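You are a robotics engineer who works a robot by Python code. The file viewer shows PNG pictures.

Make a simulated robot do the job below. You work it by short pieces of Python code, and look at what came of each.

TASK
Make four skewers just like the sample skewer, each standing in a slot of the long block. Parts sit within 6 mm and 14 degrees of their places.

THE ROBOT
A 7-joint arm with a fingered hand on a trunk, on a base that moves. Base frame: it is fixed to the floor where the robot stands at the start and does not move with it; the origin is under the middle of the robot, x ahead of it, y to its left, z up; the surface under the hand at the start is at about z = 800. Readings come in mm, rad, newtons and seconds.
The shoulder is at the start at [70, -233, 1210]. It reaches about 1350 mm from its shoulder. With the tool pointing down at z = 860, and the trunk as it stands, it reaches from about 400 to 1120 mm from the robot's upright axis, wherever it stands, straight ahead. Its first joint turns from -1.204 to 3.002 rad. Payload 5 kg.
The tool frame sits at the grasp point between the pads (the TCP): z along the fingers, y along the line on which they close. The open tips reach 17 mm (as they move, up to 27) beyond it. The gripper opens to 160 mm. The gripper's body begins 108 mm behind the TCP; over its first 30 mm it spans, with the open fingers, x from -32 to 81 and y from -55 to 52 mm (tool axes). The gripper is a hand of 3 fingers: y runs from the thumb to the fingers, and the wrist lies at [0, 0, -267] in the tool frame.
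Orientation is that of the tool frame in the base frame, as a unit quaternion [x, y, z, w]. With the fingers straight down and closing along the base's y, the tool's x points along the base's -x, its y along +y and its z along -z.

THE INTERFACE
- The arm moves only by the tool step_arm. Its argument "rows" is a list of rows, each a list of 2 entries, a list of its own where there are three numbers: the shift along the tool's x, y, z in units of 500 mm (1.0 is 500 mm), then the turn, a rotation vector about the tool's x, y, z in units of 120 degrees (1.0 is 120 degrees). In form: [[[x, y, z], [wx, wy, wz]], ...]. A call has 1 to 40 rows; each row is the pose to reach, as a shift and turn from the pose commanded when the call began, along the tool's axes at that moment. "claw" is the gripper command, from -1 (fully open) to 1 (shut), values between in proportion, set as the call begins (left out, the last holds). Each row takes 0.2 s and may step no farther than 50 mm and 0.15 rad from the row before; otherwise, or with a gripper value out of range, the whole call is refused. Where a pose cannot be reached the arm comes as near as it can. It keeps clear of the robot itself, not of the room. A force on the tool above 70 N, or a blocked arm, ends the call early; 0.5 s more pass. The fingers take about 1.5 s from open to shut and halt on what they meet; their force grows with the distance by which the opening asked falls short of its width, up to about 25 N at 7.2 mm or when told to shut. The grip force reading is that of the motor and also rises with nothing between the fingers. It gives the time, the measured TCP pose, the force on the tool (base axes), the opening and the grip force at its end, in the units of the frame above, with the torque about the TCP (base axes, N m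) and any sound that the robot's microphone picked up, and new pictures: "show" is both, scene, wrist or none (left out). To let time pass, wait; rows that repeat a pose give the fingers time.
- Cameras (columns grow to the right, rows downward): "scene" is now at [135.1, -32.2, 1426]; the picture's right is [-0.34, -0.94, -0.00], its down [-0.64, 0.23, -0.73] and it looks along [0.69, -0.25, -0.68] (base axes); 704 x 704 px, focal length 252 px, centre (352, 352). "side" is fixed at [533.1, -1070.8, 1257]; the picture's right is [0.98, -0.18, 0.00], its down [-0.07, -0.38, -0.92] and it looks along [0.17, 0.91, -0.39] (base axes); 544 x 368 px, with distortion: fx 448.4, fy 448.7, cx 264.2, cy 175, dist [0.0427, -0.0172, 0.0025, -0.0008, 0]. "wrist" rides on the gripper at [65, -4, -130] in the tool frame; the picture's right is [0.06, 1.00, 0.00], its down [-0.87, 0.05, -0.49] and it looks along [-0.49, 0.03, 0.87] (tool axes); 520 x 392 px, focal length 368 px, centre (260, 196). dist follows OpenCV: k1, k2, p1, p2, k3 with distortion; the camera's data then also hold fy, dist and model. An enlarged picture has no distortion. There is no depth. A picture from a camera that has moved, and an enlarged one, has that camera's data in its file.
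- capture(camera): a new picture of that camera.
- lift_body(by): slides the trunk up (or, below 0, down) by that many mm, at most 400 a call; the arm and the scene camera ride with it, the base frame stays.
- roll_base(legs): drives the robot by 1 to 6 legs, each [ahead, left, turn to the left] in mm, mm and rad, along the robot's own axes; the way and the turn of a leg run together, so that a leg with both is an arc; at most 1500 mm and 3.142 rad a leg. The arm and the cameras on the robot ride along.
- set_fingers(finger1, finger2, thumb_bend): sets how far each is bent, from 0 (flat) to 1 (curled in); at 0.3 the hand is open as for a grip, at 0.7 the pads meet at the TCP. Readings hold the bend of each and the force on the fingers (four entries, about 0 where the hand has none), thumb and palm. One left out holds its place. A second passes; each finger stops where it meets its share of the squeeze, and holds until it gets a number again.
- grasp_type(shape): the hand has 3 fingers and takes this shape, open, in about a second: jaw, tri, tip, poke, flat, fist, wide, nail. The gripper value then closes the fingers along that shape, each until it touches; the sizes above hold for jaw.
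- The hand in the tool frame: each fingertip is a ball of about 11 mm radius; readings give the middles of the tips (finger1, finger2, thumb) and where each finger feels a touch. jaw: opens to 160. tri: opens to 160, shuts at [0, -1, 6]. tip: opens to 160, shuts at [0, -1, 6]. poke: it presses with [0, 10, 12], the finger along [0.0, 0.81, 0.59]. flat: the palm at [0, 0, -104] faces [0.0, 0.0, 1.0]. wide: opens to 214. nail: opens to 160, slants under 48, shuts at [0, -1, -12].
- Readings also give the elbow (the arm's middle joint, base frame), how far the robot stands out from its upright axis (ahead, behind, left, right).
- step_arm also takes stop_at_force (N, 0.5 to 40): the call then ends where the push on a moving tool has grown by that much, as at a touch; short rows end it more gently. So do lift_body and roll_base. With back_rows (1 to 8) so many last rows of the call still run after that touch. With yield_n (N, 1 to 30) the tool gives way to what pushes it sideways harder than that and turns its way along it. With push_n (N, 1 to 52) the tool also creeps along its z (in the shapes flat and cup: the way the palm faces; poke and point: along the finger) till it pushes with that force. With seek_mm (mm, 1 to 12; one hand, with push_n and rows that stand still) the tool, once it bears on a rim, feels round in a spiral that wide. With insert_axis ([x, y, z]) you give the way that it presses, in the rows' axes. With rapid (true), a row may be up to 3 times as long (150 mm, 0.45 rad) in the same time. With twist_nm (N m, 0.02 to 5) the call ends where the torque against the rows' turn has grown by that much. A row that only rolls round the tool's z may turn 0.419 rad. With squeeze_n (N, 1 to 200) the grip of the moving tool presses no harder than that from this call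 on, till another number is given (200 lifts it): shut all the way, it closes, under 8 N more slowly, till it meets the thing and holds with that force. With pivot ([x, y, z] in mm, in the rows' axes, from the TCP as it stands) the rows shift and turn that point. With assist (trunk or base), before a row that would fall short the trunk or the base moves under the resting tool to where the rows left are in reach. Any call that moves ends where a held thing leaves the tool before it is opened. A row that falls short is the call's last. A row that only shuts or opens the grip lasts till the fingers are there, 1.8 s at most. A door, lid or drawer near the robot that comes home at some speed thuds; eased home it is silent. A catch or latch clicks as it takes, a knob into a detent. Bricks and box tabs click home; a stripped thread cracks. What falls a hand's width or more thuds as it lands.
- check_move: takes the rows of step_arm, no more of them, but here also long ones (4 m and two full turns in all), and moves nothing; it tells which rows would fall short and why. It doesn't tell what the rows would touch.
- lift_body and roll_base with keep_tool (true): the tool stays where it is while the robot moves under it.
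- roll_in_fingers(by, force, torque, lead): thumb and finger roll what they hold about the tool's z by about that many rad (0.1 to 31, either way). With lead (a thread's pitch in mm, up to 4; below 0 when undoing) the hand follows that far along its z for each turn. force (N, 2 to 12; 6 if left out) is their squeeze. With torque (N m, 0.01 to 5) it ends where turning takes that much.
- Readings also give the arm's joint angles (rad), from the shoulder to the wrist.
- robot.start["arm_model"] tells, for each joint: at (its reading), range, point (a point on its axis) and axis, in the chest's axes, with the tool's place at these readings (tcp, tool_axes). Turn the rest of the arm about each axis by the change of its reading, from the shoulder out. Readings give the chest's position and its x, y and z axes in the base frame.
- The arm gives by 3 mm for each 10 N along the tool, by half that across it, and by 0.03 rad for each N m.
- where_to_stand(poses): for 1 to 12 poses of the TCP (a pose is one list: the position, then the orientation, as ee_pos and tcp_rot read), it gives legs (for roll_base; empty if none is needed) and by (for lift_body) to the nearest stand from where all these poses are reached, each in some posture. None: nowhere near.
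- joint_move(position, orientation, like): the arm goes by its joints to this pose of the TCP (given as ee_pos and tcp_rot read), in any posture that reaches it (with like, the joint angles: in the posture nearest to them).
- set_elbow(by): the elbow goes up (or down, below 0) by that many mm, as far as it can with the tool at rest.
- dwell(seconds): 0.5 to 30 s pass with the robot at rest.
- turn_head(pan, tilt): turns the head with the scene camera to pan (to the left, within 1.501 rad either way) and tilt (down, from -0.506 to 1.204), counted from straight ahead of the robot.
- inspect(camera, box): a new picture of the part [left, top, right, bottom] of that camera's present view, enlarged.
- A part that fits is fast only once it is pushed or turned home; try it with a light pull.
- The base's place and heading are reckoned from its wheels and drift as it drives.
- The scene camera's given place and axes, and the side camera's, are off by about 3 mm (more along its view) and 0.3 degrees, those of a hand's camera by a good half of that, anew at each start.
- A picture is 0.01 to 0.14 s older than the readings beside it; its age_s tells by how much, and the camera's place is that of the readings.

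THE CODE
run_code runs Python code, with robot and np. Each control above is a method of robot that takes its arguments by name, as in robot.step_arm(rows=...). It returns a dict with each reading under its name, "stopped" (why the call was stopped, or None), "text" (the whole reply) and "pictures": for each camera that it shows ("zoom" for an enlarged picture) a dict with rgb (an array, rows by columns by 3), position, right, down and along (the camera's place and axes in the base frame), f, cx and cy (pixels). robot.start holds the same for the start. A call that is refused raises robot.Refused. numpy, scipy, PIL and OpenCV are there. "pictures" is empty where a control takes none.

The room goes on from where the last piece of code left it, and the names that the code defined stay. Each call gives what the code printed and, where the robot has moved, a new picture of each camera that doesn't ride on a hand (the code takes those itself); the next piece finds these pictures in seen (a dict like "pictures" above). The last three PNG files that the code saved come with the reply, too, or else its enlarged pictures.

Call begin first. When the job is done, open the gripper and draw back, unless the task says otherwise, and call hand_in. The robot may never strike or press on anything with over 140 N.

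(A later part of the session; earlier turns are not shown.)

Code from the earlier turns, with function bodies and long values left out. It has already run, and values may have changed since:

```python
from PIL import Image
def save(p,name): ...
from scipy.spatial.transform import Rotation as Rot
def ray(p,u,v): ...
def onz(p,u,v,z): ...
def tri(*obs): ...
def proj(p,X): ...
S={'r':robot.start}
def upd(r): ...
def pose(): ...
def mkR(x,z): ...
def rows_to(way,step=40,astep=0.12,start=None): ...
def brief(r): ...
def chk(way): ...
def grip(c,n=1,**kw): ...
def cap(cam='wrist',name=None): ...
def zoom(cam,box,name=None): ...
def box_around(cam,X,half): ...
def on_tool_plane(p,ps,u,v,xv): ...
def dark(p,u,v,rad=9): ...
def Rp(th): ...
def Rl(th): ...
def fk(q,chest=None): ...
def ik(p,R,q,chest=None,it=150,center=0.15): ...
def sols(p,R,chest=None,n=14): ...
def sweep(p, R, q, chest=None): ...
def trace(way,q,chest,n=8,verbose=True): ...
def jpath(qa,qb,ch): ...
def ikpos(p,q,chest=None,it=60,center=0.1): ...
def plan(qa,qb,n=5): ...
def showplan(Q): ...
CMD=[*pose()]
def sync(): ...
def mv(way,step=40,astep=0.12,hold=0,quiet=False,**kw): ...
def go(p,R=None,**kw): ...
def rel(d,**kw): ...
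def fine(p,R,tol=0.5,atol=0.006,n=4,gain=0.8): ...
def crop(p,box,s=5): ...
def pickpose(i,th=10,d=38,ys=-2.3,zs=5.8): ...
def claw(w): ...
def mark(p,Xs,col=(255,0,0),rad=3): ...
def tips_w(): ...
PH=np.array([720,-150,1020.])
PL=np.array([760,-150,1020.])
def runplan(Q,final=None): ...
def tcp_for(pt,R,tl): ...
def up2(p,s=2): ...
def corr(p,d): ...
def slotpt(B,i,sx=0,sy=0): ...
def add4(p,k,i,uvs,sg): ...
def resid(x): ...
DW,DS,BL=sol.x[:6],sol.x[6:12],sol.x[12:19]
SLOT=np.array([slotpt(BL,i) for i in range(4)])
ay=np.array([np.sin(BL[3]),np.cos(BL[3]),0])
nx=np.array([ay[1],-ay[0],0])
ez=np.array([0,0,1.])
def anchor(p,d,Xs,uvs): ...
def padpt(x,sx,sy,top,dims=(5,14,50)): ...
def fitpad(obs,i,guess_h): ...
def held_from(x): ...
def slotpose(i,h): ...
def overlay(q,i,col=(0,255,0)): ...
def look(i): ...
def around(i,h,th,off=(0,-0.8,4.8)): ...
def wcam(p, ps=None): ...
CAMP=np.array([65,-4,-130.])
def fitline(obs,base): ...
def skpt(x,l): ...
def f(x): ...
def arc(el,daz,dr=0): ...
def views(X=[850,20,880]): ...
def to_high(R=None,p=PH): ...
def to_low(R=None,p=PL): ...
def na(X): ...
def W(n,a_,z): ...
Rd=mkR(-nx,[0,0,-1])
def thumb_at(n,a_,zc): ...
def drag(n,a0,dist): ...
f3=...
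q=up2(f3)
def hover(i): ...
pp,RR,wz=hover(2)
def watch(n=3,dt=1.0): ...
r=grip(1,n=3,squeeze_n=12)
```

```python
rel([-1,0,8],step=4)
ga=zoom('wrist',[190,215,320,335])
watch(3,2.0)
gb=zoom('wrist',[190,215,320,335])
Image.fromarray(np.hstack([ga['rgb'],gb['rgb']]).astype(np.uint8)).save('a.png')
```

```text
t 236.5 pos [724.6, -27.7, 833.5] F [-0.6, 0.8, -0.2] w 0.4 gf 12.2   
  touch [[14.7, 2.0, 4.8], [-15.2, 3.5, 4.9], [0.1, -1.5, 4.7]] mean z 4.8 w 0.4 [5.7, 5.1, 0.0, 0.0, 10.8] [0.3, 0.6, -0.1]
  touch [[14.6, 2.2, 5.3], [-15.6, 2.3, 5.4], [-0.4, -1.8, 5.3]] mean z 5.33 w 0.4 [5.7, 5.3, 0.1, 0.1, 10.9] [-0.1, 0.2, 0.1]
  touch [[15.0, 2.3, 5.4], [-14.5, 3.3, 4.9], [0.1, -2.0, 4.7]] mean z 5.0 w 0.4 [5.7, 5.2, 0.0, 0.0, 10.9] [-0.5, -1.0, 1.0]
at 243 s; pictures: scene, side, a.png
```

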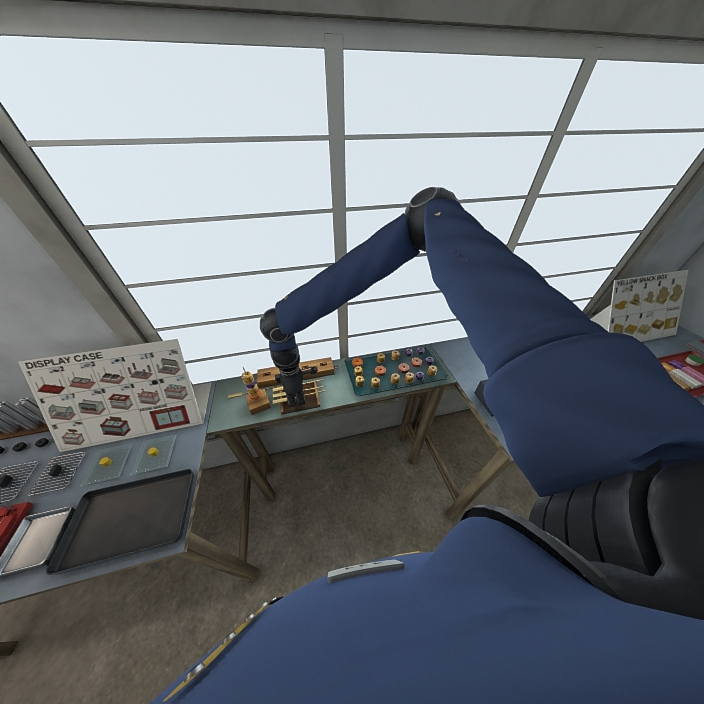

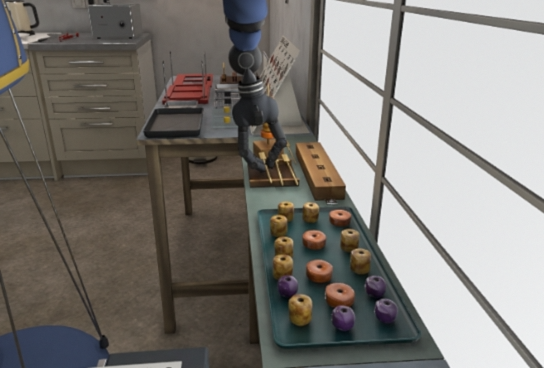

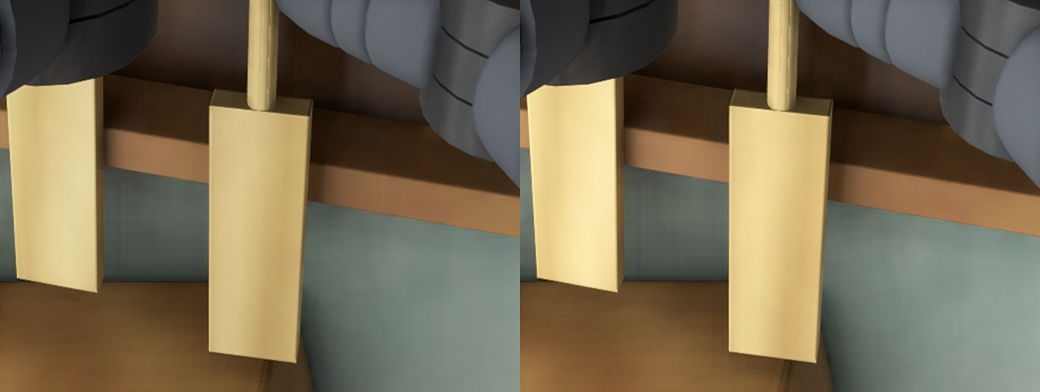

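```python
def carry(i,h=18,th=5):
    rel([-5,-10,60],step=20,quiet=True); go(PH,Rp(10),step=35,quiet=True)
    ok=to_low(Rl(th)); print(S['r'].get('touch'))
    if S['r']['elbow'][2]>940: r=upd(robot.set_elbow(by=-60)); print(r['elbow'])
    R=Rl(th); p=tcp_for(SLOT[i]+[0,0,h],R,[-87.5,0,4.8])
    go(p+[-10,0,50],R,step=35,quiet=True); r=go(p,R,step=15,hold=1); print(r['elbow'],r.get('touch'))
    return meas(i)
def meas(i):
    wa=up2(zoom('wrist',[150,235,358,392])); save(wa,'a.png')
    sb=up2(zoom('side',box_around('side',SLOT[i]+[0,0,105],50))); save(sb,'b.png')
    return wa,sb
wa,sb=carry(1)
```

```text
t 248.3 pos [728.7, -152.7, 1025.7] F [0.1, 0.4, 0.1] w 0.2 gf 11.6   
   dq [ 0.03  0.    0.01  0.02 -0.02  0.    0.02] [373.3, -707.2, 1356.3]
t 251.5 pos [737.2, -153.7, 1013.6] F [-0.4, -0.3, 0.5] w 0.2 gf 12.3   
   dq [ 0.05  0.01 -0.05  0.01  0.02 -0.01  0.  ] [281.2, -743.3, 1247.8]
t 255.4 pos [746.3, -151.2, 1013.6] F [-0.1, 0.4, 0.0] w 0.2 gf 12.2   
   dq [-0.03 -0.01  0.04  0.02 -0.01 -0.01 -0.02] [228.4, -702.0, 1084.9]
Traceback (most recent call last):
  File "code63", line 13, in <module>
    wa,sb=carry(1)
          ~~~~~^^^
  File "code63", line 4, in carry
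    ok=to_low(Rl(th)); print(S['r'].get('touch'))
  File "code46", line 10, in to_low
    Q=plan(qa,qb,n=4); return runplan(Q,(np.array(p,float),R))
                              ~~~~~~~^^^^^^^^^^^^^^^^^^^^^^^^^
  File "code29", line 6, in runplan
    r=upd(robot.joint_move(position=[float(v) for v in x],orientation=[float(v) for v in R.as_quat()],like=[float(v) for v in q]))
          ~~~~~~~~~~~~~~~~^^^^^^^^^^^^^^^^^^^^^^^^^^^^^^^^^^^^^^^^^^^^^^^^^^^^^^^^^^^^^^^^^^^^^^^^^^^^^^^^^^^^^^^^^^^^^^^^^^^^^^^
Refused: it found no way there; nothing moved
at 255 s; pictures: scene, side
```

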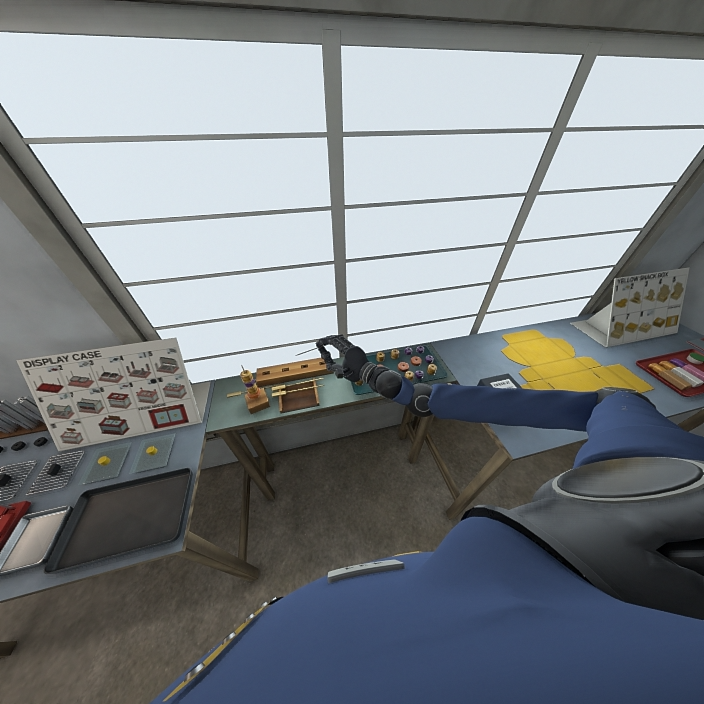

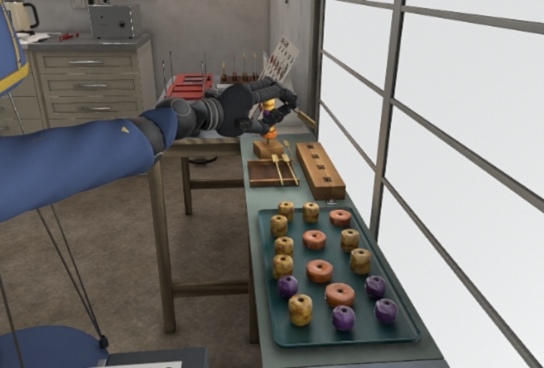

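```python
print(S['r']['chest position'],S['r']['joint angles'],S['r'].get('touch'))
c=chk([(PL,Rl(5))])
if 'every row' in c['text']:
    r=go(PL,Rl(5),astep=0.1); print(r['elbow'],r['joint angles'],r['chest position'],r.get('touch'))
```

```text
[4.3, -7.4, 1355.4] [0.471, 1.037, -1.096, 2.22, 0.417, -0.417, 1.169] [[14.9, 1.3, 4.6], [-15.7, 3.1, 6.1], [0.1, -2.3, 5.4]]
every row is in reach
fingertips at the last pose, as now bent (base frame): [[766.0, -159.0, 1035.0], [766.0, -161.0, 1005.0], [766.0, -139.0, 1020.0]]
t 258.8 pos [759.6, -150.9, 1020.5] F [-0.1, 0.4, -0.3] w 0.6 gf 11.9   
[206.6, -510.5, 885.7] [0.237, 0.565, -0.92, 2.211, 1.026, -0.604, 1.593] [4.0, -4.8, 1355.2] [[15.6, 2.1, 4.5], [-15.4, 2.2, 6.1], [0.6, -2.1, 5.3]]
at 259 s; pictures: scene, side
```

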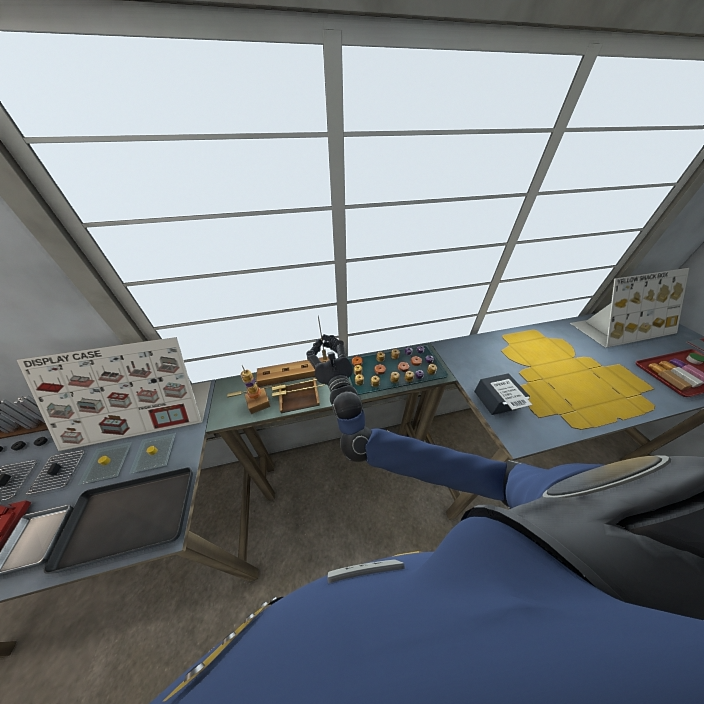

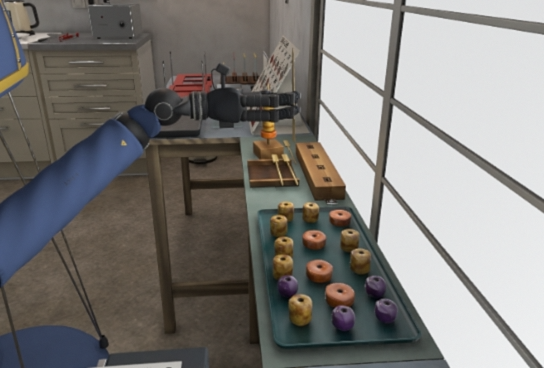

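```python
r=upd(robot.lift_body(by=30)); CMD[0]=CMD[0]+[0,0,30]; brief(r)
def over(i,h=18,th=5):
    R=Rl(th); p=tcp_for(SLOT[i]+[0,0,h],R,[-87.5,0,4.8])
    go(p+[-10,0,50],R,step=35,quiet=True); r=go(p,R,step=15,hold=1); print(p,r['elbow'],r.get('touch'))
    return meas(i)
wa,sb=over(1)
```

```text
t 259.8 pos [760.3, -150.6, 1048.9] F [0.2, 0.2, -0.2] w 0.6 gf 11.9   
t 262.6 pos [856.7, -9.9, 940.5] F [0.0, 0.0, 0.1] w 0.6 gf 12.4   
[856.72  -9.83 940.99] [267.8, -364.7, 876.6] [[15.0, 1.4, 5.1], [-15.1, 3.3, 5.9], [-0.1, -3.0, 4.5]]
at 263 s; pictures: scene, side, a.png, b.png
```

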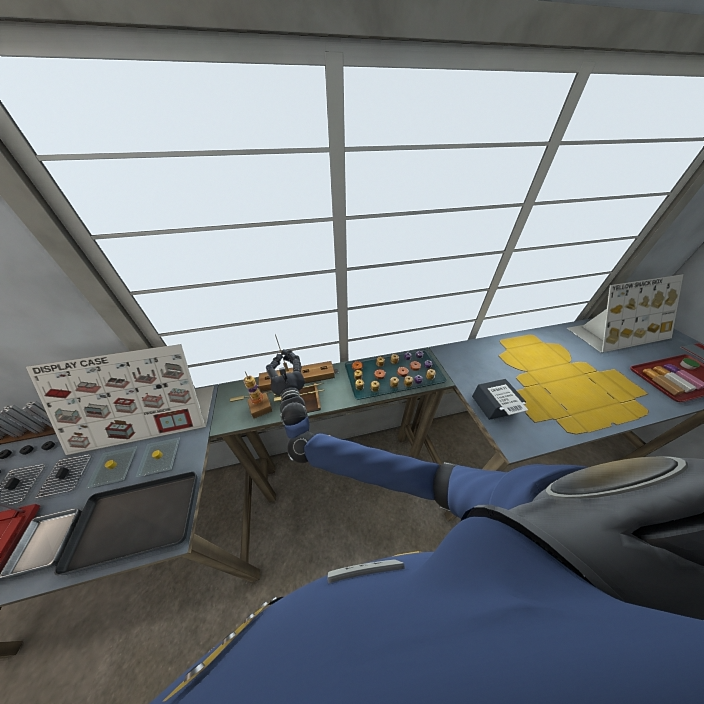

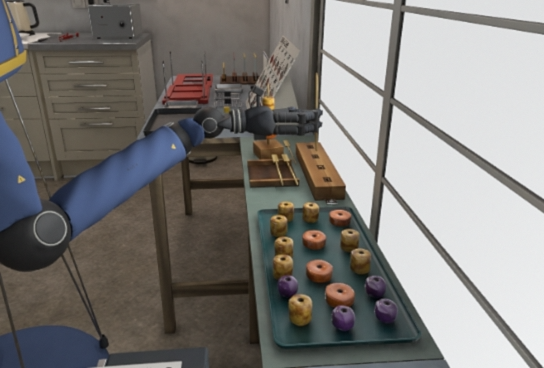

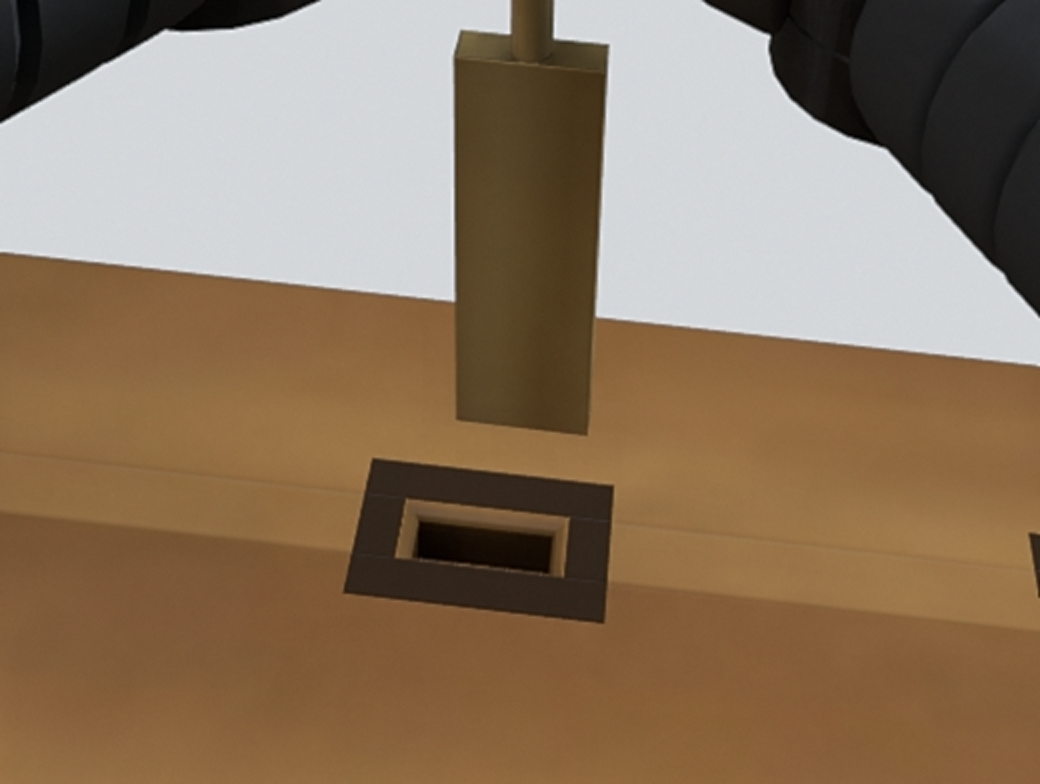

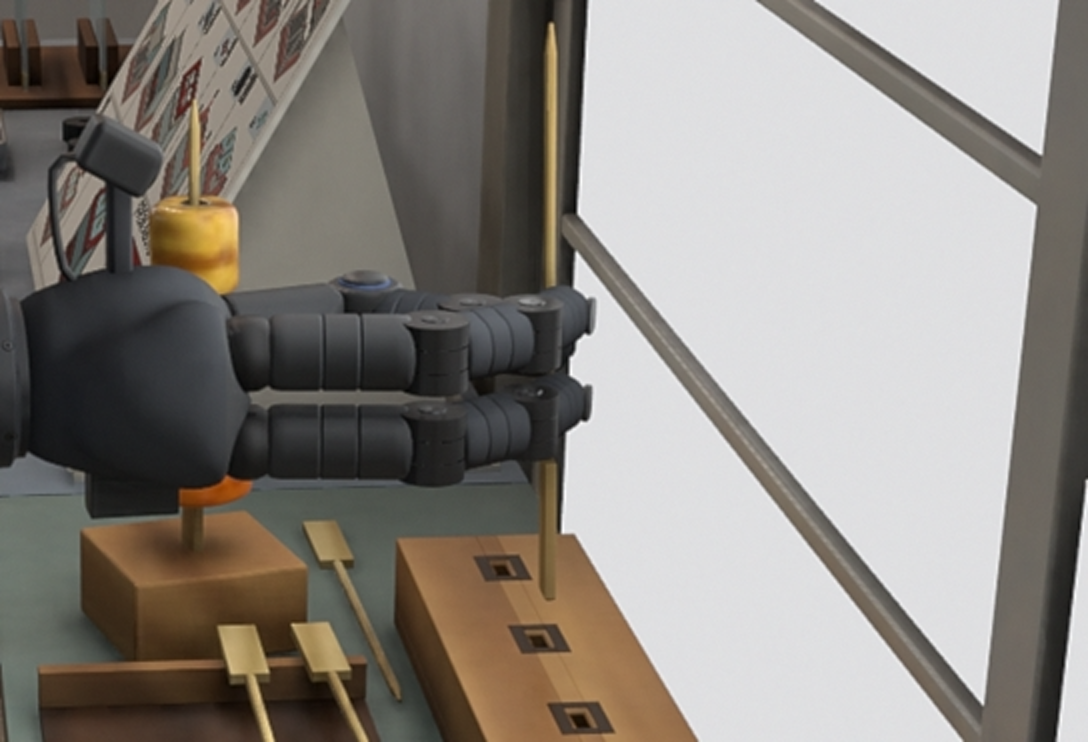

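```python
def fit_std(i,wa,sb,slot4,pw,ps,h=18):
    # slot4: far-left, far-right, near-right, near-left ; pw: bottom L,R, top near L,R, top far L,R ; ps: bottom end L,R, tip
    qw=anchor(wa,DW,[slotpt(BL,i,*s) for s in [(1,1),(1,-1),(-1,-1),(-1,1)]],slot4); qs=corr(sb,DS)
    kw=[(-1,1,0),(-1,-1,0),(-1,1,1),(-1,-1,1),(1,1,1),(1,-1,1)]; ks=[(-1,-1,0),(1,-1,0),(0,0,4)]
    return fitpad([(qw,k,uv) for k,uv in zip(kw,pw) if uv]+[(qs,k,uv) for k,uv in zip(ks,ps) if uv],i,h)
def correct(x,i,h,rot=True,**kw):
    Rs=Rot.from_rotvec(nx*x[3]+ay*x[4])*Rot.from_rotvec(ez*x[5]); D=Rs.inv() if rot else Rot.identity()
    P=pose()[0]; Pn=SLOT[i]+[0,0,h]+D.apply(P-x[:3])
    return go(CMD[0]+Pn-P,D*CMD[1],step=6,astep=0.02,hold=1,**kw)
def look2(i):
    wa=up2(zoom('wrist',[150,235,358,392])); sa=up2(zoom('side',box_around('side',SLOT[i]+[0,0,35],31)))
    save(wa,'a.png'); save(sa,'b.png'); return wa,sa
x=fit_std(1,wa,sb,[(373,458),(614,486),(605,623),(344,592)],[(456,419),(588,435),(455,57),(606,72),(461,31),(609,45)],[(545,600),(556,599),(551,21)])
r=correct(x,1,4); print(r.get('touch')); wa,sa=look2(1)
```

```text
butt off (n,a,z) [ 2.05 -3.21 17.4 ] tilt about n,a, yaw deg [-1.87 -2.74 -2.07] res 0.93
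t 263.8 pos [859.3, -10.9, 927.5] F [-0.1, 0.3, -0.6] w 0.6 gf 11.8   
[[14.5, 1.9, 5.1], [-15.0, 2.9, 6.4], [-0.6, -1.7, 5.3]]
at 264 s; pictures: scene, side, a.png, b.png
```

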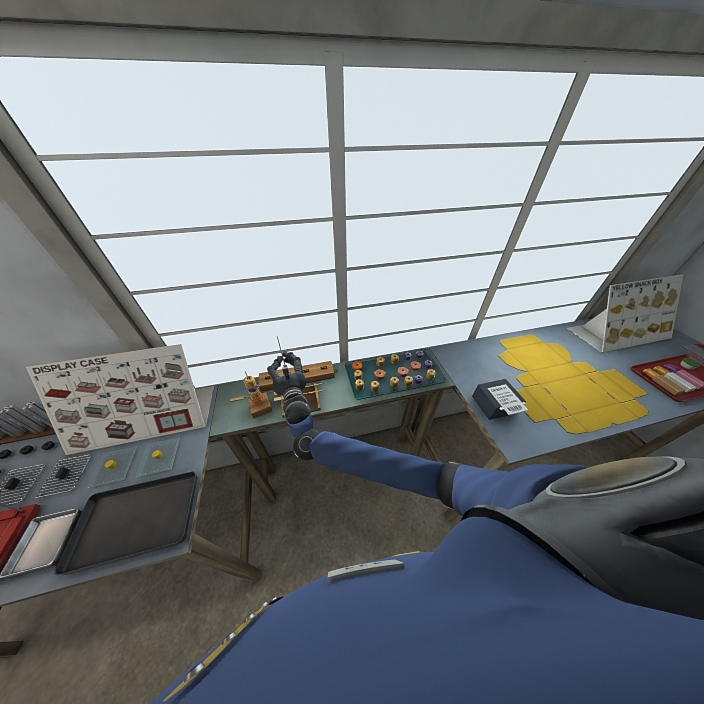

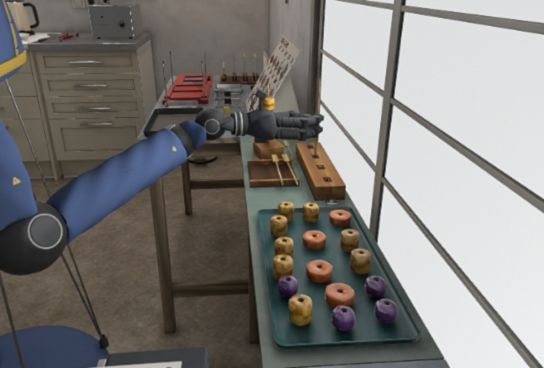

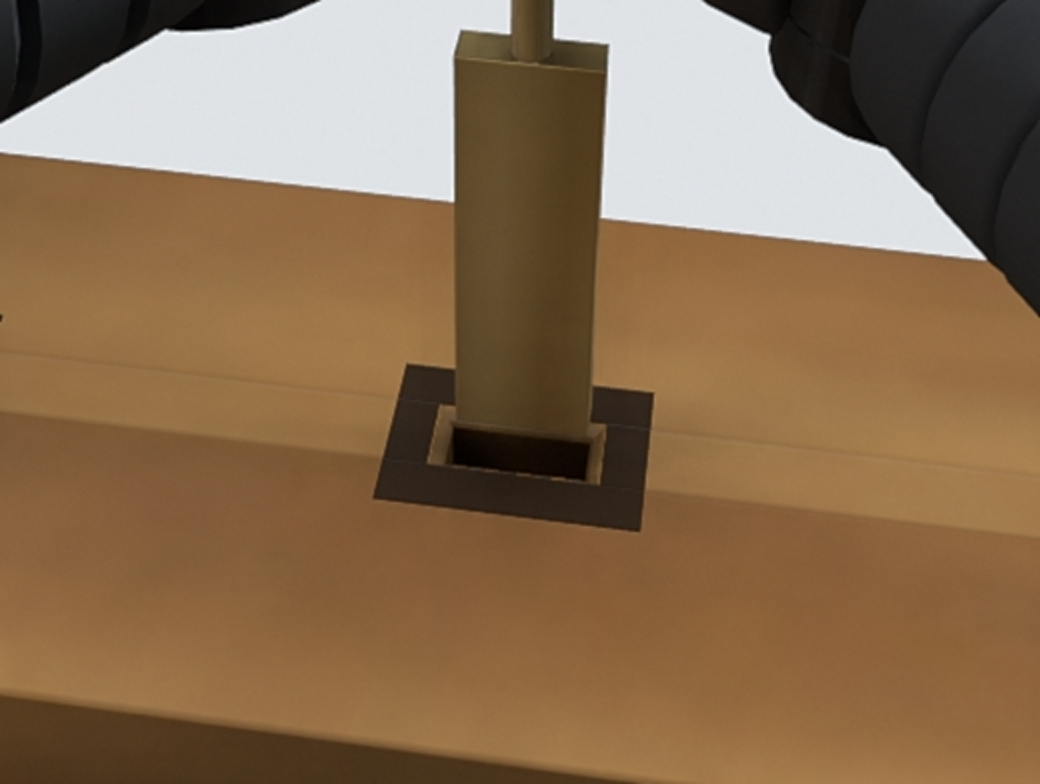

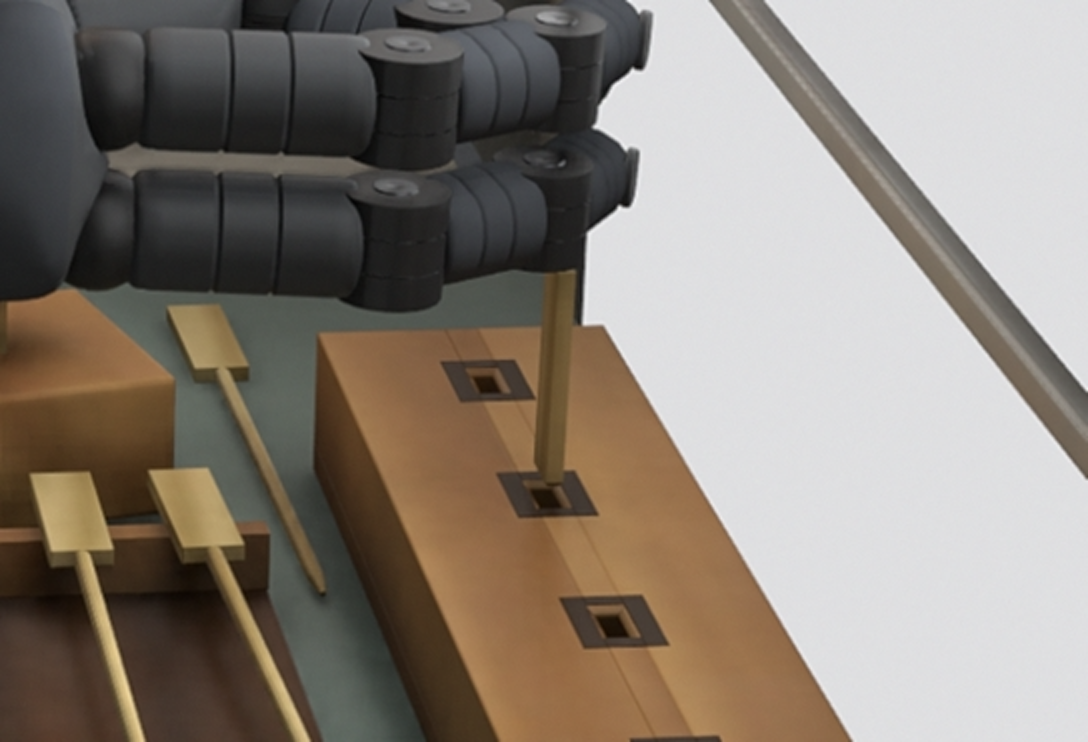

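```python
def insert(shift=(0,0),depth=38):
    z0=pose()[0][2]
    r=mv([(CMD[0]+nx*shift[0]+ay*shift[1]-[0,0,1.5],None),(CMD[0]+nx*shift[0]+ay*shift[1]-[0,0,depth],None)],step=1.8,stop_at_force=3.5)
    print('went down',z0-pose()[0][2],r['ft_force'],r.get('touch')); return z0-pose()[0][2]
d=insert((-0.6,0))
if d>29:
    r=grip(claw(26),n=3)
    way=[around(1,100,5)]+[around(1,100,t) for t in (15,25,35,45,55)]
    r=mv(way,step=15,astep=0.06,hold=1); print(way[-1][0],r['elbow'])
    g3=cap('wrist'); save(up2(g3),'a.png')
    sb=up2(zoom('side',box_around('side',SLOT[1]+[0,0,90],45))); save(sb,'b.png')
else: wa,sa=look2(1)
```

```text
t 268.6 pos [858.5, -7.5, 894.2] F [0.6, 0.0, 3.2] w 0.8 gf 11.3 STOP: stopped in row 21: the force on the tool changed by as much as was asked; the commanded pose now lies on the row's line, as far along as the tool got 
went down 33.299999999999955 [0.6, 0.0, 3.2] [[15.3, 1.9, 5.2], [-15.2, 2.9, 5.3], [0.3, -2.1, 5.5]]
t 270.1 pos [857.3, -10.5, 893.4] F [-0.5, 0.2, -0.4] w 26.1 gf 0.1   
t 274.2 pos [860.1, -14.8, 936.8] F [0.2, 0.6, -0.3] w 26.2 gf 0.1   
[859.02 -14.04 935.49] [321.0, -580.5, 1016.6]
at 274 s; pictures: scene, side, a.png, b.png
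```

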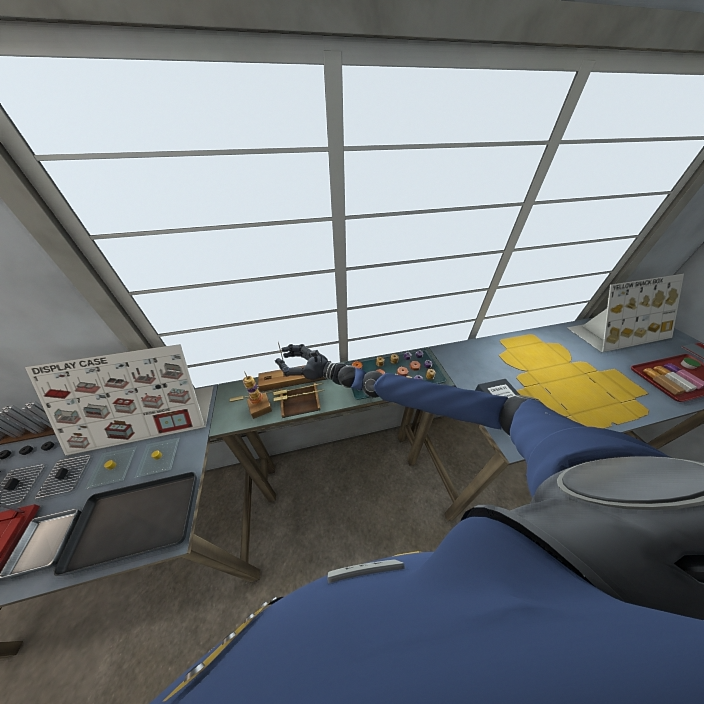

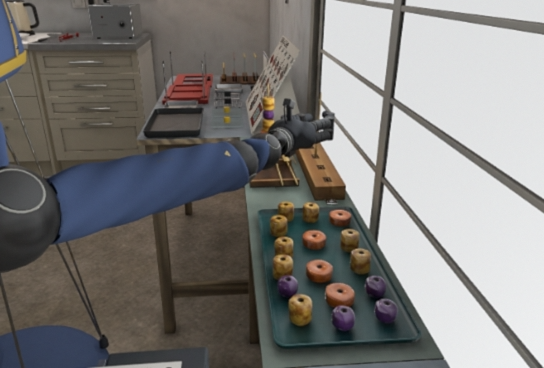

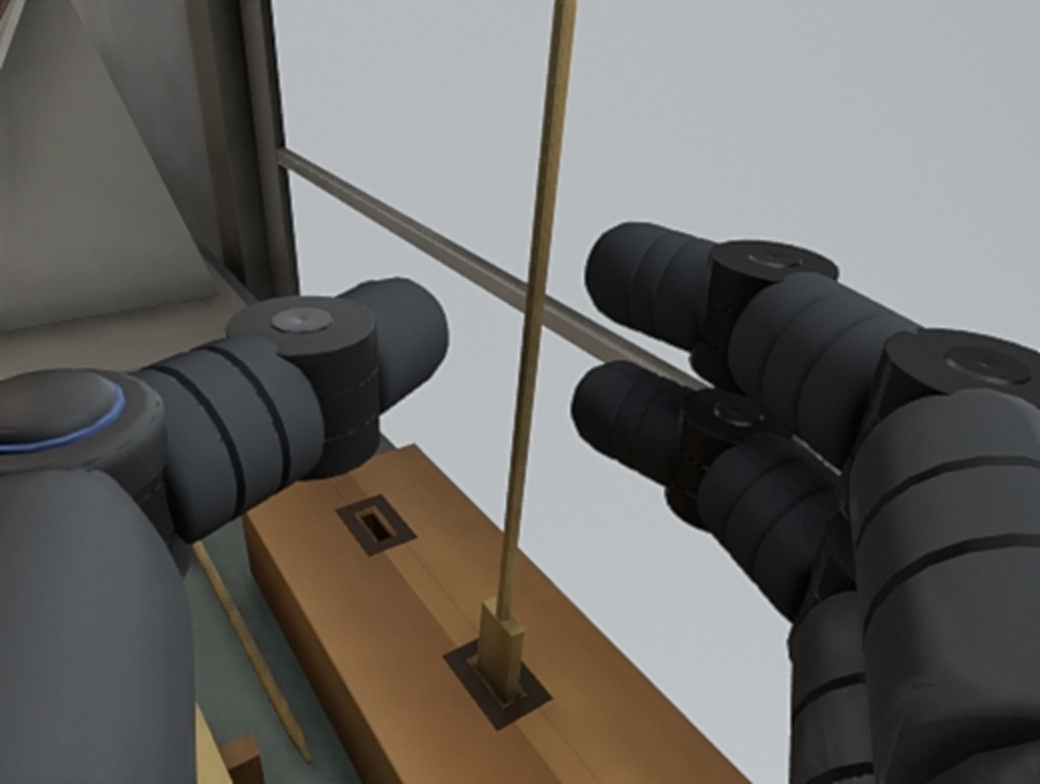

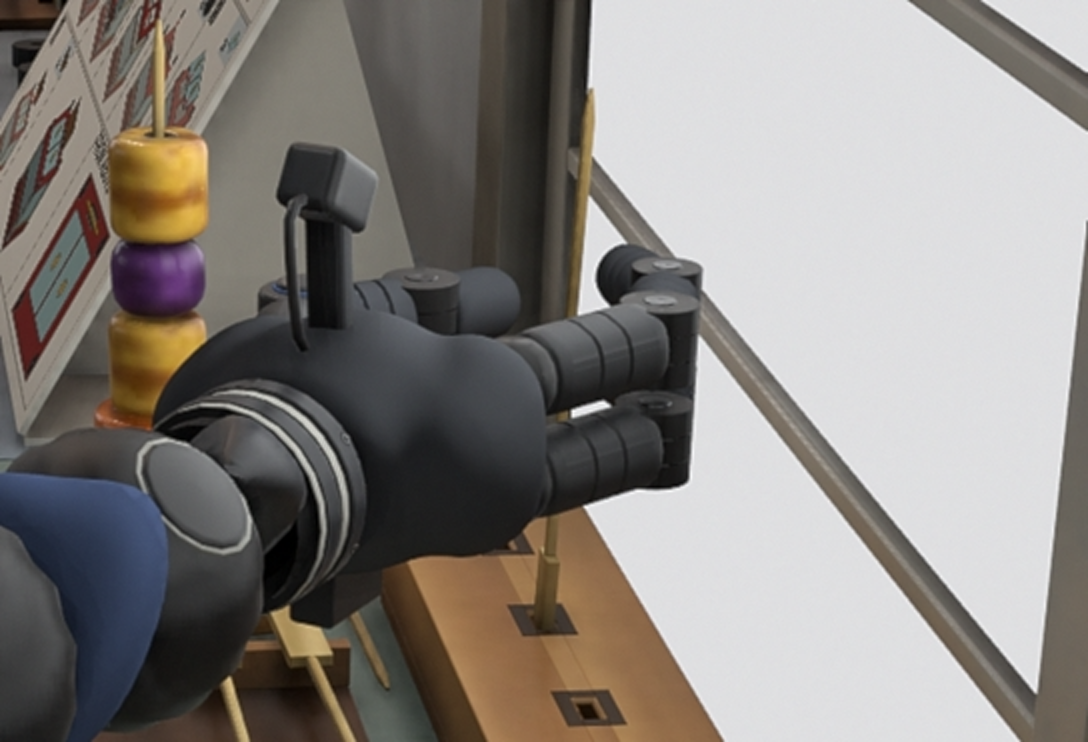

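```python
sc=cap('scene'); u,v=proj(sc,SLOT[1]+[0,0,80]); h1=zoom('scene',[u-40,v-40,u+40,v+40],'a.png')
print([proj(h1,X) for X in (SLOT[0],SLOT[1],SLOT[1]+[0,0,172],SLOT[2])])
```

```text
[array([219.25, 508.98]), array([387.61, 477.87]), array([310.8 , 195.88]), array([551.59, 447.57])]
at 274 s; pictures: a.png
```

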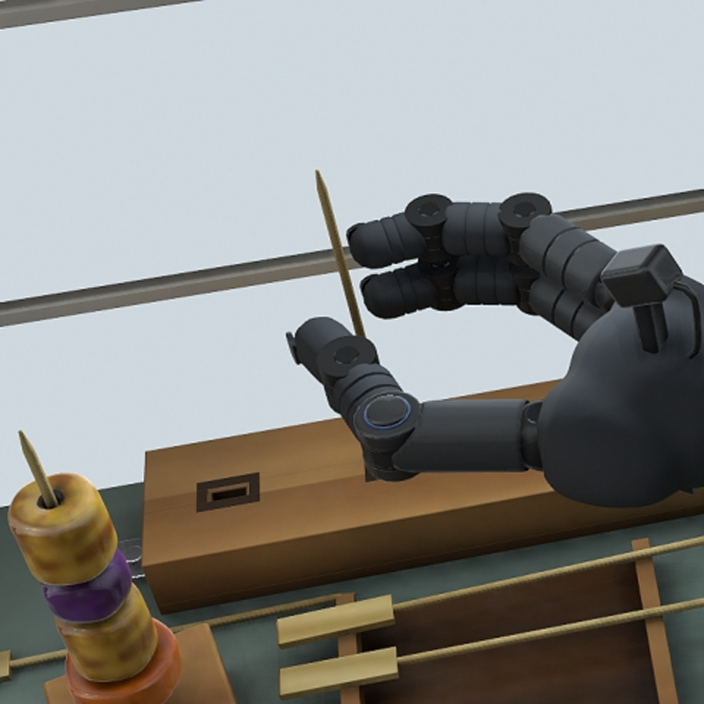

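```python
def shiftcam(p,Xs,uvs):
    q=dict(p); e=np.mean([np.array(uv)-proj(q,X) for X,uv in zip(Xs,uvs)],0); q['cx']+=e[0]; q['cy']+=e[1]; return q
G3=up2(g3)
qg=anchor(G3,DW,[SLOT[1],SLOT[0]],[(498,679),(376,525)]); qs=corr(sb,DS); qh_=shiftcam(h1,[SLOT[0]],[(228,492.5)])
L=fitline([(qg,(567,2)),(qg,(535,310)),(qg,(503.5,604)),(qs,(591,88)),(qs,(574,290)),(qs,(549.5,550)),(qh_,(317.5,170)),(qh_,(359,333))],SLOT[1])
P,R=pose(); Pc=g3['position']-R.apply(CAMP)
X=SLOT[1]+[L[0],L[1],0]+100*np.array([L[2],L[3],1])
for PP in (P,Pc,CMD[0]): print(PP,R.inv().apply(X-PP))
Pm=(P+Pc+CMD[0])/3
Rg=Rot.from_rotvec([-L[3],L[2],0])*Rl(55); pg=X-Rg.apply([0,-0.5,5.6])
go(CMD[0]+pg-Pm,Rg,hold=1)
r=grip(claw(10),n=2); r=grip(1,n=3,squeeze_n=10); watch(3)
```

```text
line [0.19 0.32] [ 2.32 -0.12] [-0.82 -0.56  0.05  0.81  0.07 -0.09  0.07  0.92  0.19  0.32]
[860.1 -14.8 936.8] [-1.33  1.03  7.52]
[859.61 -14.8  936.39] [-0.91  1.4   7.84]
[859.02 -14.04 935.49] [-0.01  2.34  7.64]
t 274.9 pos [861.3, -13.6, 934.9] F [0.0, -0.1, 0.4] w 26.2 gf 0.1   
t 277.0 pos [861.2, -13.5, 934.8] F [-0.6, 0.1, 0.3] w 10.0 gf 0.0 STOP: stopped in row 2: the held thing left the tool; the commanded pose is now the measured one 
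t 278.1 pos [861.2, -13.6, 934.8] F [0.1, -0.3, 0.8] w 0.9 gf 10.2   
  touch [[15.7, 2.5, 1.4], [-14.8, 3.5, 3.4], [-0.2, -1.3, 1.5]] mean z 2.1 w 1.0 [4.2, 4.1, 0.1, 0.0, 8.8] [0.1, 0.5, 0.0]
  touch [[15.2, 1.8, 1.5], [-13.9, 3.8, 3.0], [0.3, 0.1, 2.2]] mean z 2.23 w 1.0 [4.1, 4.2, 0.1, 0.0, 8.7] [0.0, 0.1, 0.0]
  touch [[14.6, 2.7, 1.8], [-14.8, 3.1, 3.1], [0.3, -1.0, 1.8]] mean z 2.23 w 1.0 [4.2, 4.1, 0.0, 0.0, 8.7] [-0.7, -0.7, 0.2]
at 281 s; pictures: scene, side
```

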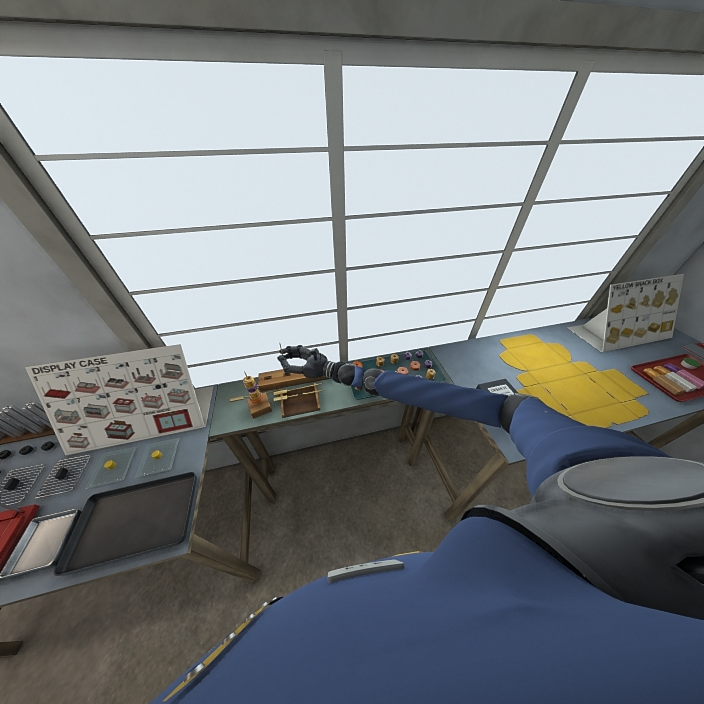

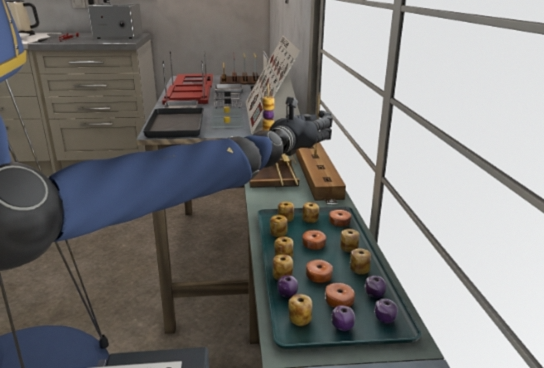

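```python
hb=zoom('scene',[u-40,v-40,u+40,v+40])
r=grip(claw(12),n=4); r=upd(robot.dwell(seconds=0.5))
h1=zoom('scene',[u-40,v-40,u+40,v+40])
Image.fromarray(np.hstack([hb['rgb'],h1['rgb']]).astype(np.uint8)).save('c.png')
g3=cap('wrist'); save(up2(g3),'a.png')
sb=up2(zoom('side',box_around('side',SLOT[1]+[0,0,90],45))); save(sb,'b.png')
```

```text
t 282.9 pos [861.2, -13.5, 934.8] F [0.3, 0.3, -1.1] w 11.8 gf 0.0
at 283 s; pictures: scene, side, c.png, a.png, b.png
```

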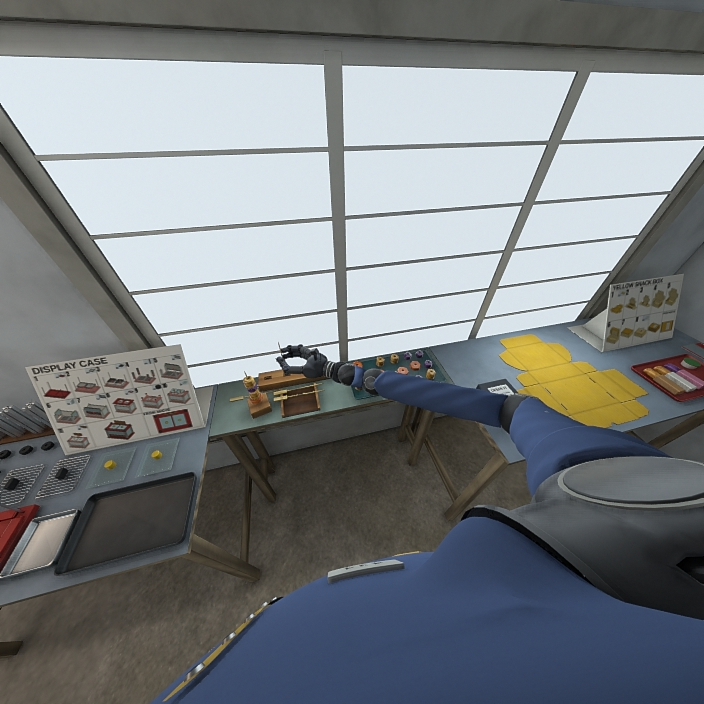

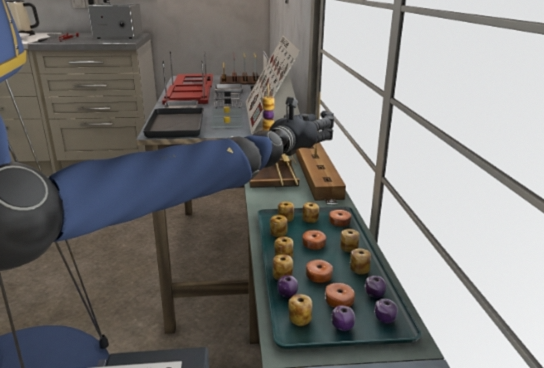

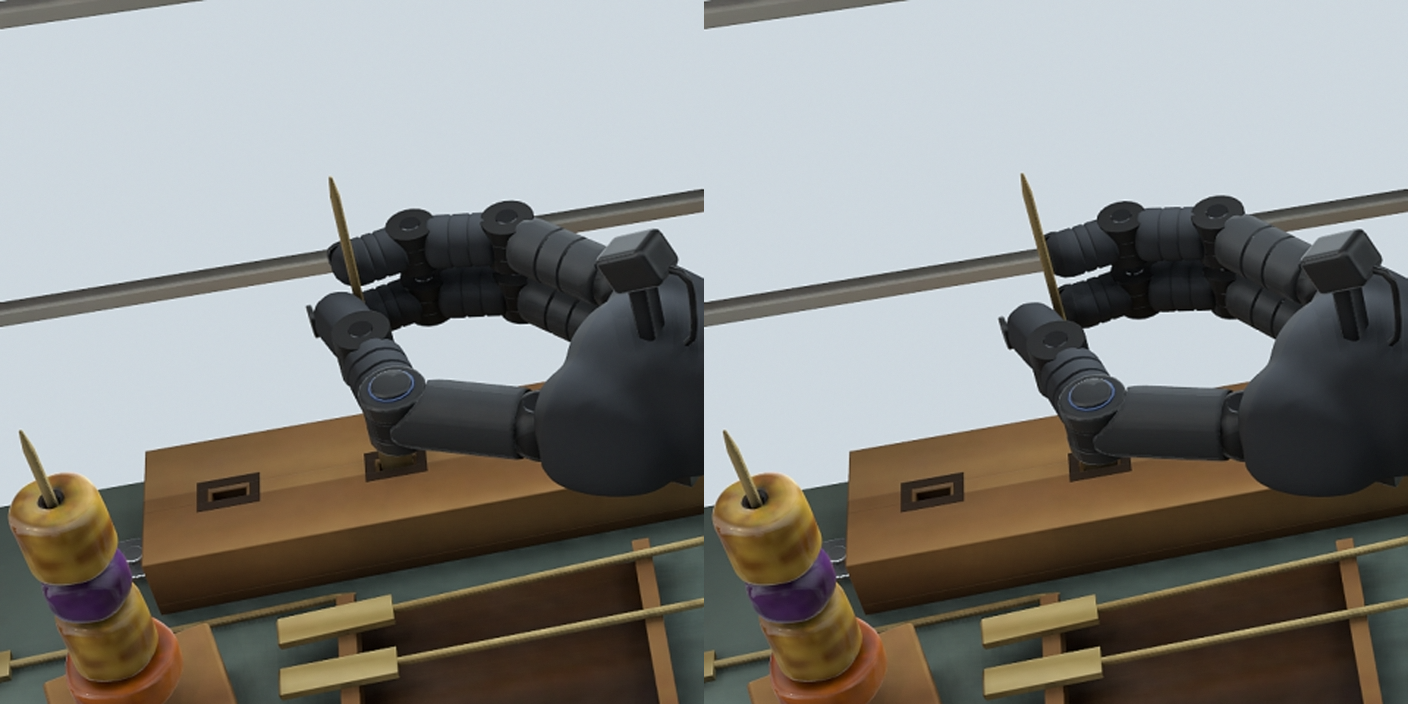

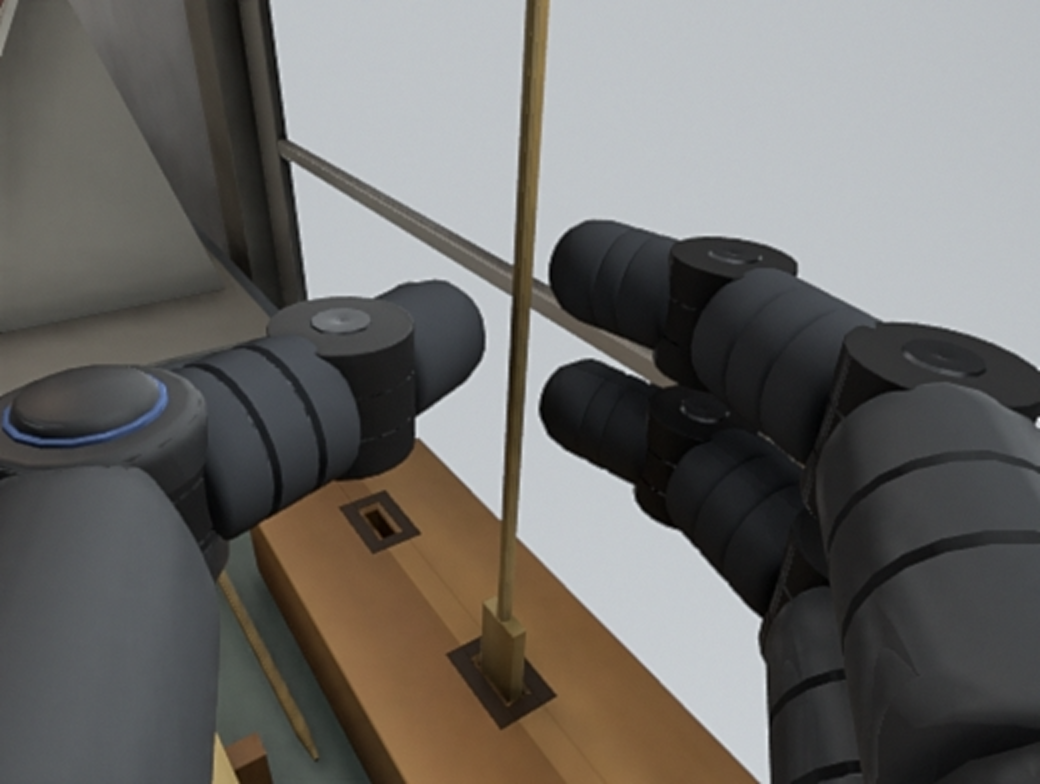

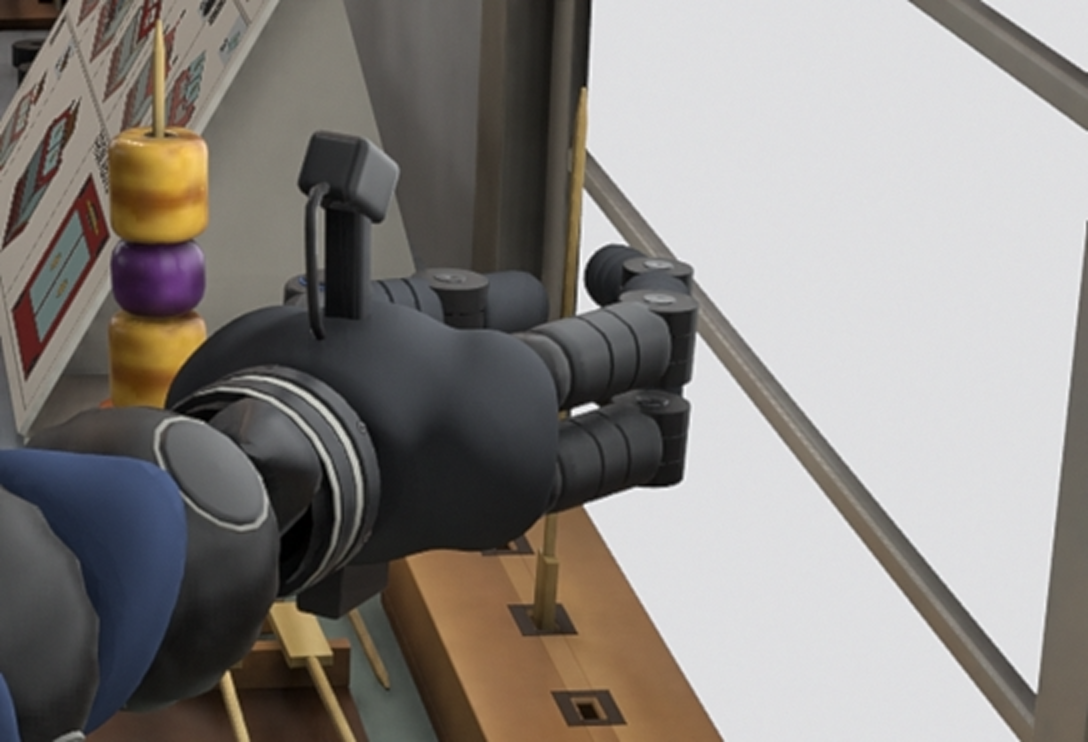

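```python
sync(); P,R=pose()
rel(R.apply([0,0,-1.2]),hold=1)
r=grip(1,n=3,squeeze_n=10); watch(3)
h1=zoom('scene',[u-40,v-40,u+40,v+40],'a.png')
```

```text
t 283.9 pos [861.5, -14.7, 936.8] F [0.1, -0.5, -0.1] w 11.8 gf 0.1   
t 285.4 pos [861.6, -14.7, 936.9] F [0.5, -0.3, 0.5] w 0.8 gf 9.7   
  touch [[14.7, 1.9, 4.9], [-15.3, 3.5, 3.9], [0.1, -1.9, 4.8]] mean z 4.53 w 1.0 [4.8, 3.7, 0.0, 0.1, 8.7] [0.2, 0.9, 0.4]
  touch [[14.8, 2.4, 5.0], [-15.2, 2.6, 5.3], [-0.2, -1.4, 4.9]] mean z 5.07 w 1.0 [4.9, 3.6, 0.1, 0.0, 8.8] [0.3, 0.5, 0.4]
  touch [[15.3, 1.7, 4.9], [-14.6, 2.9, 5.1], [0.0, -2.6, 5.1]] mean z 5.03 w 1.0 [4.8, 3.6, 0.1, 0.0, 8.6] [-0.3, -0.7, 0.5]
at 288 s; pictures: scene, side, a.png
```

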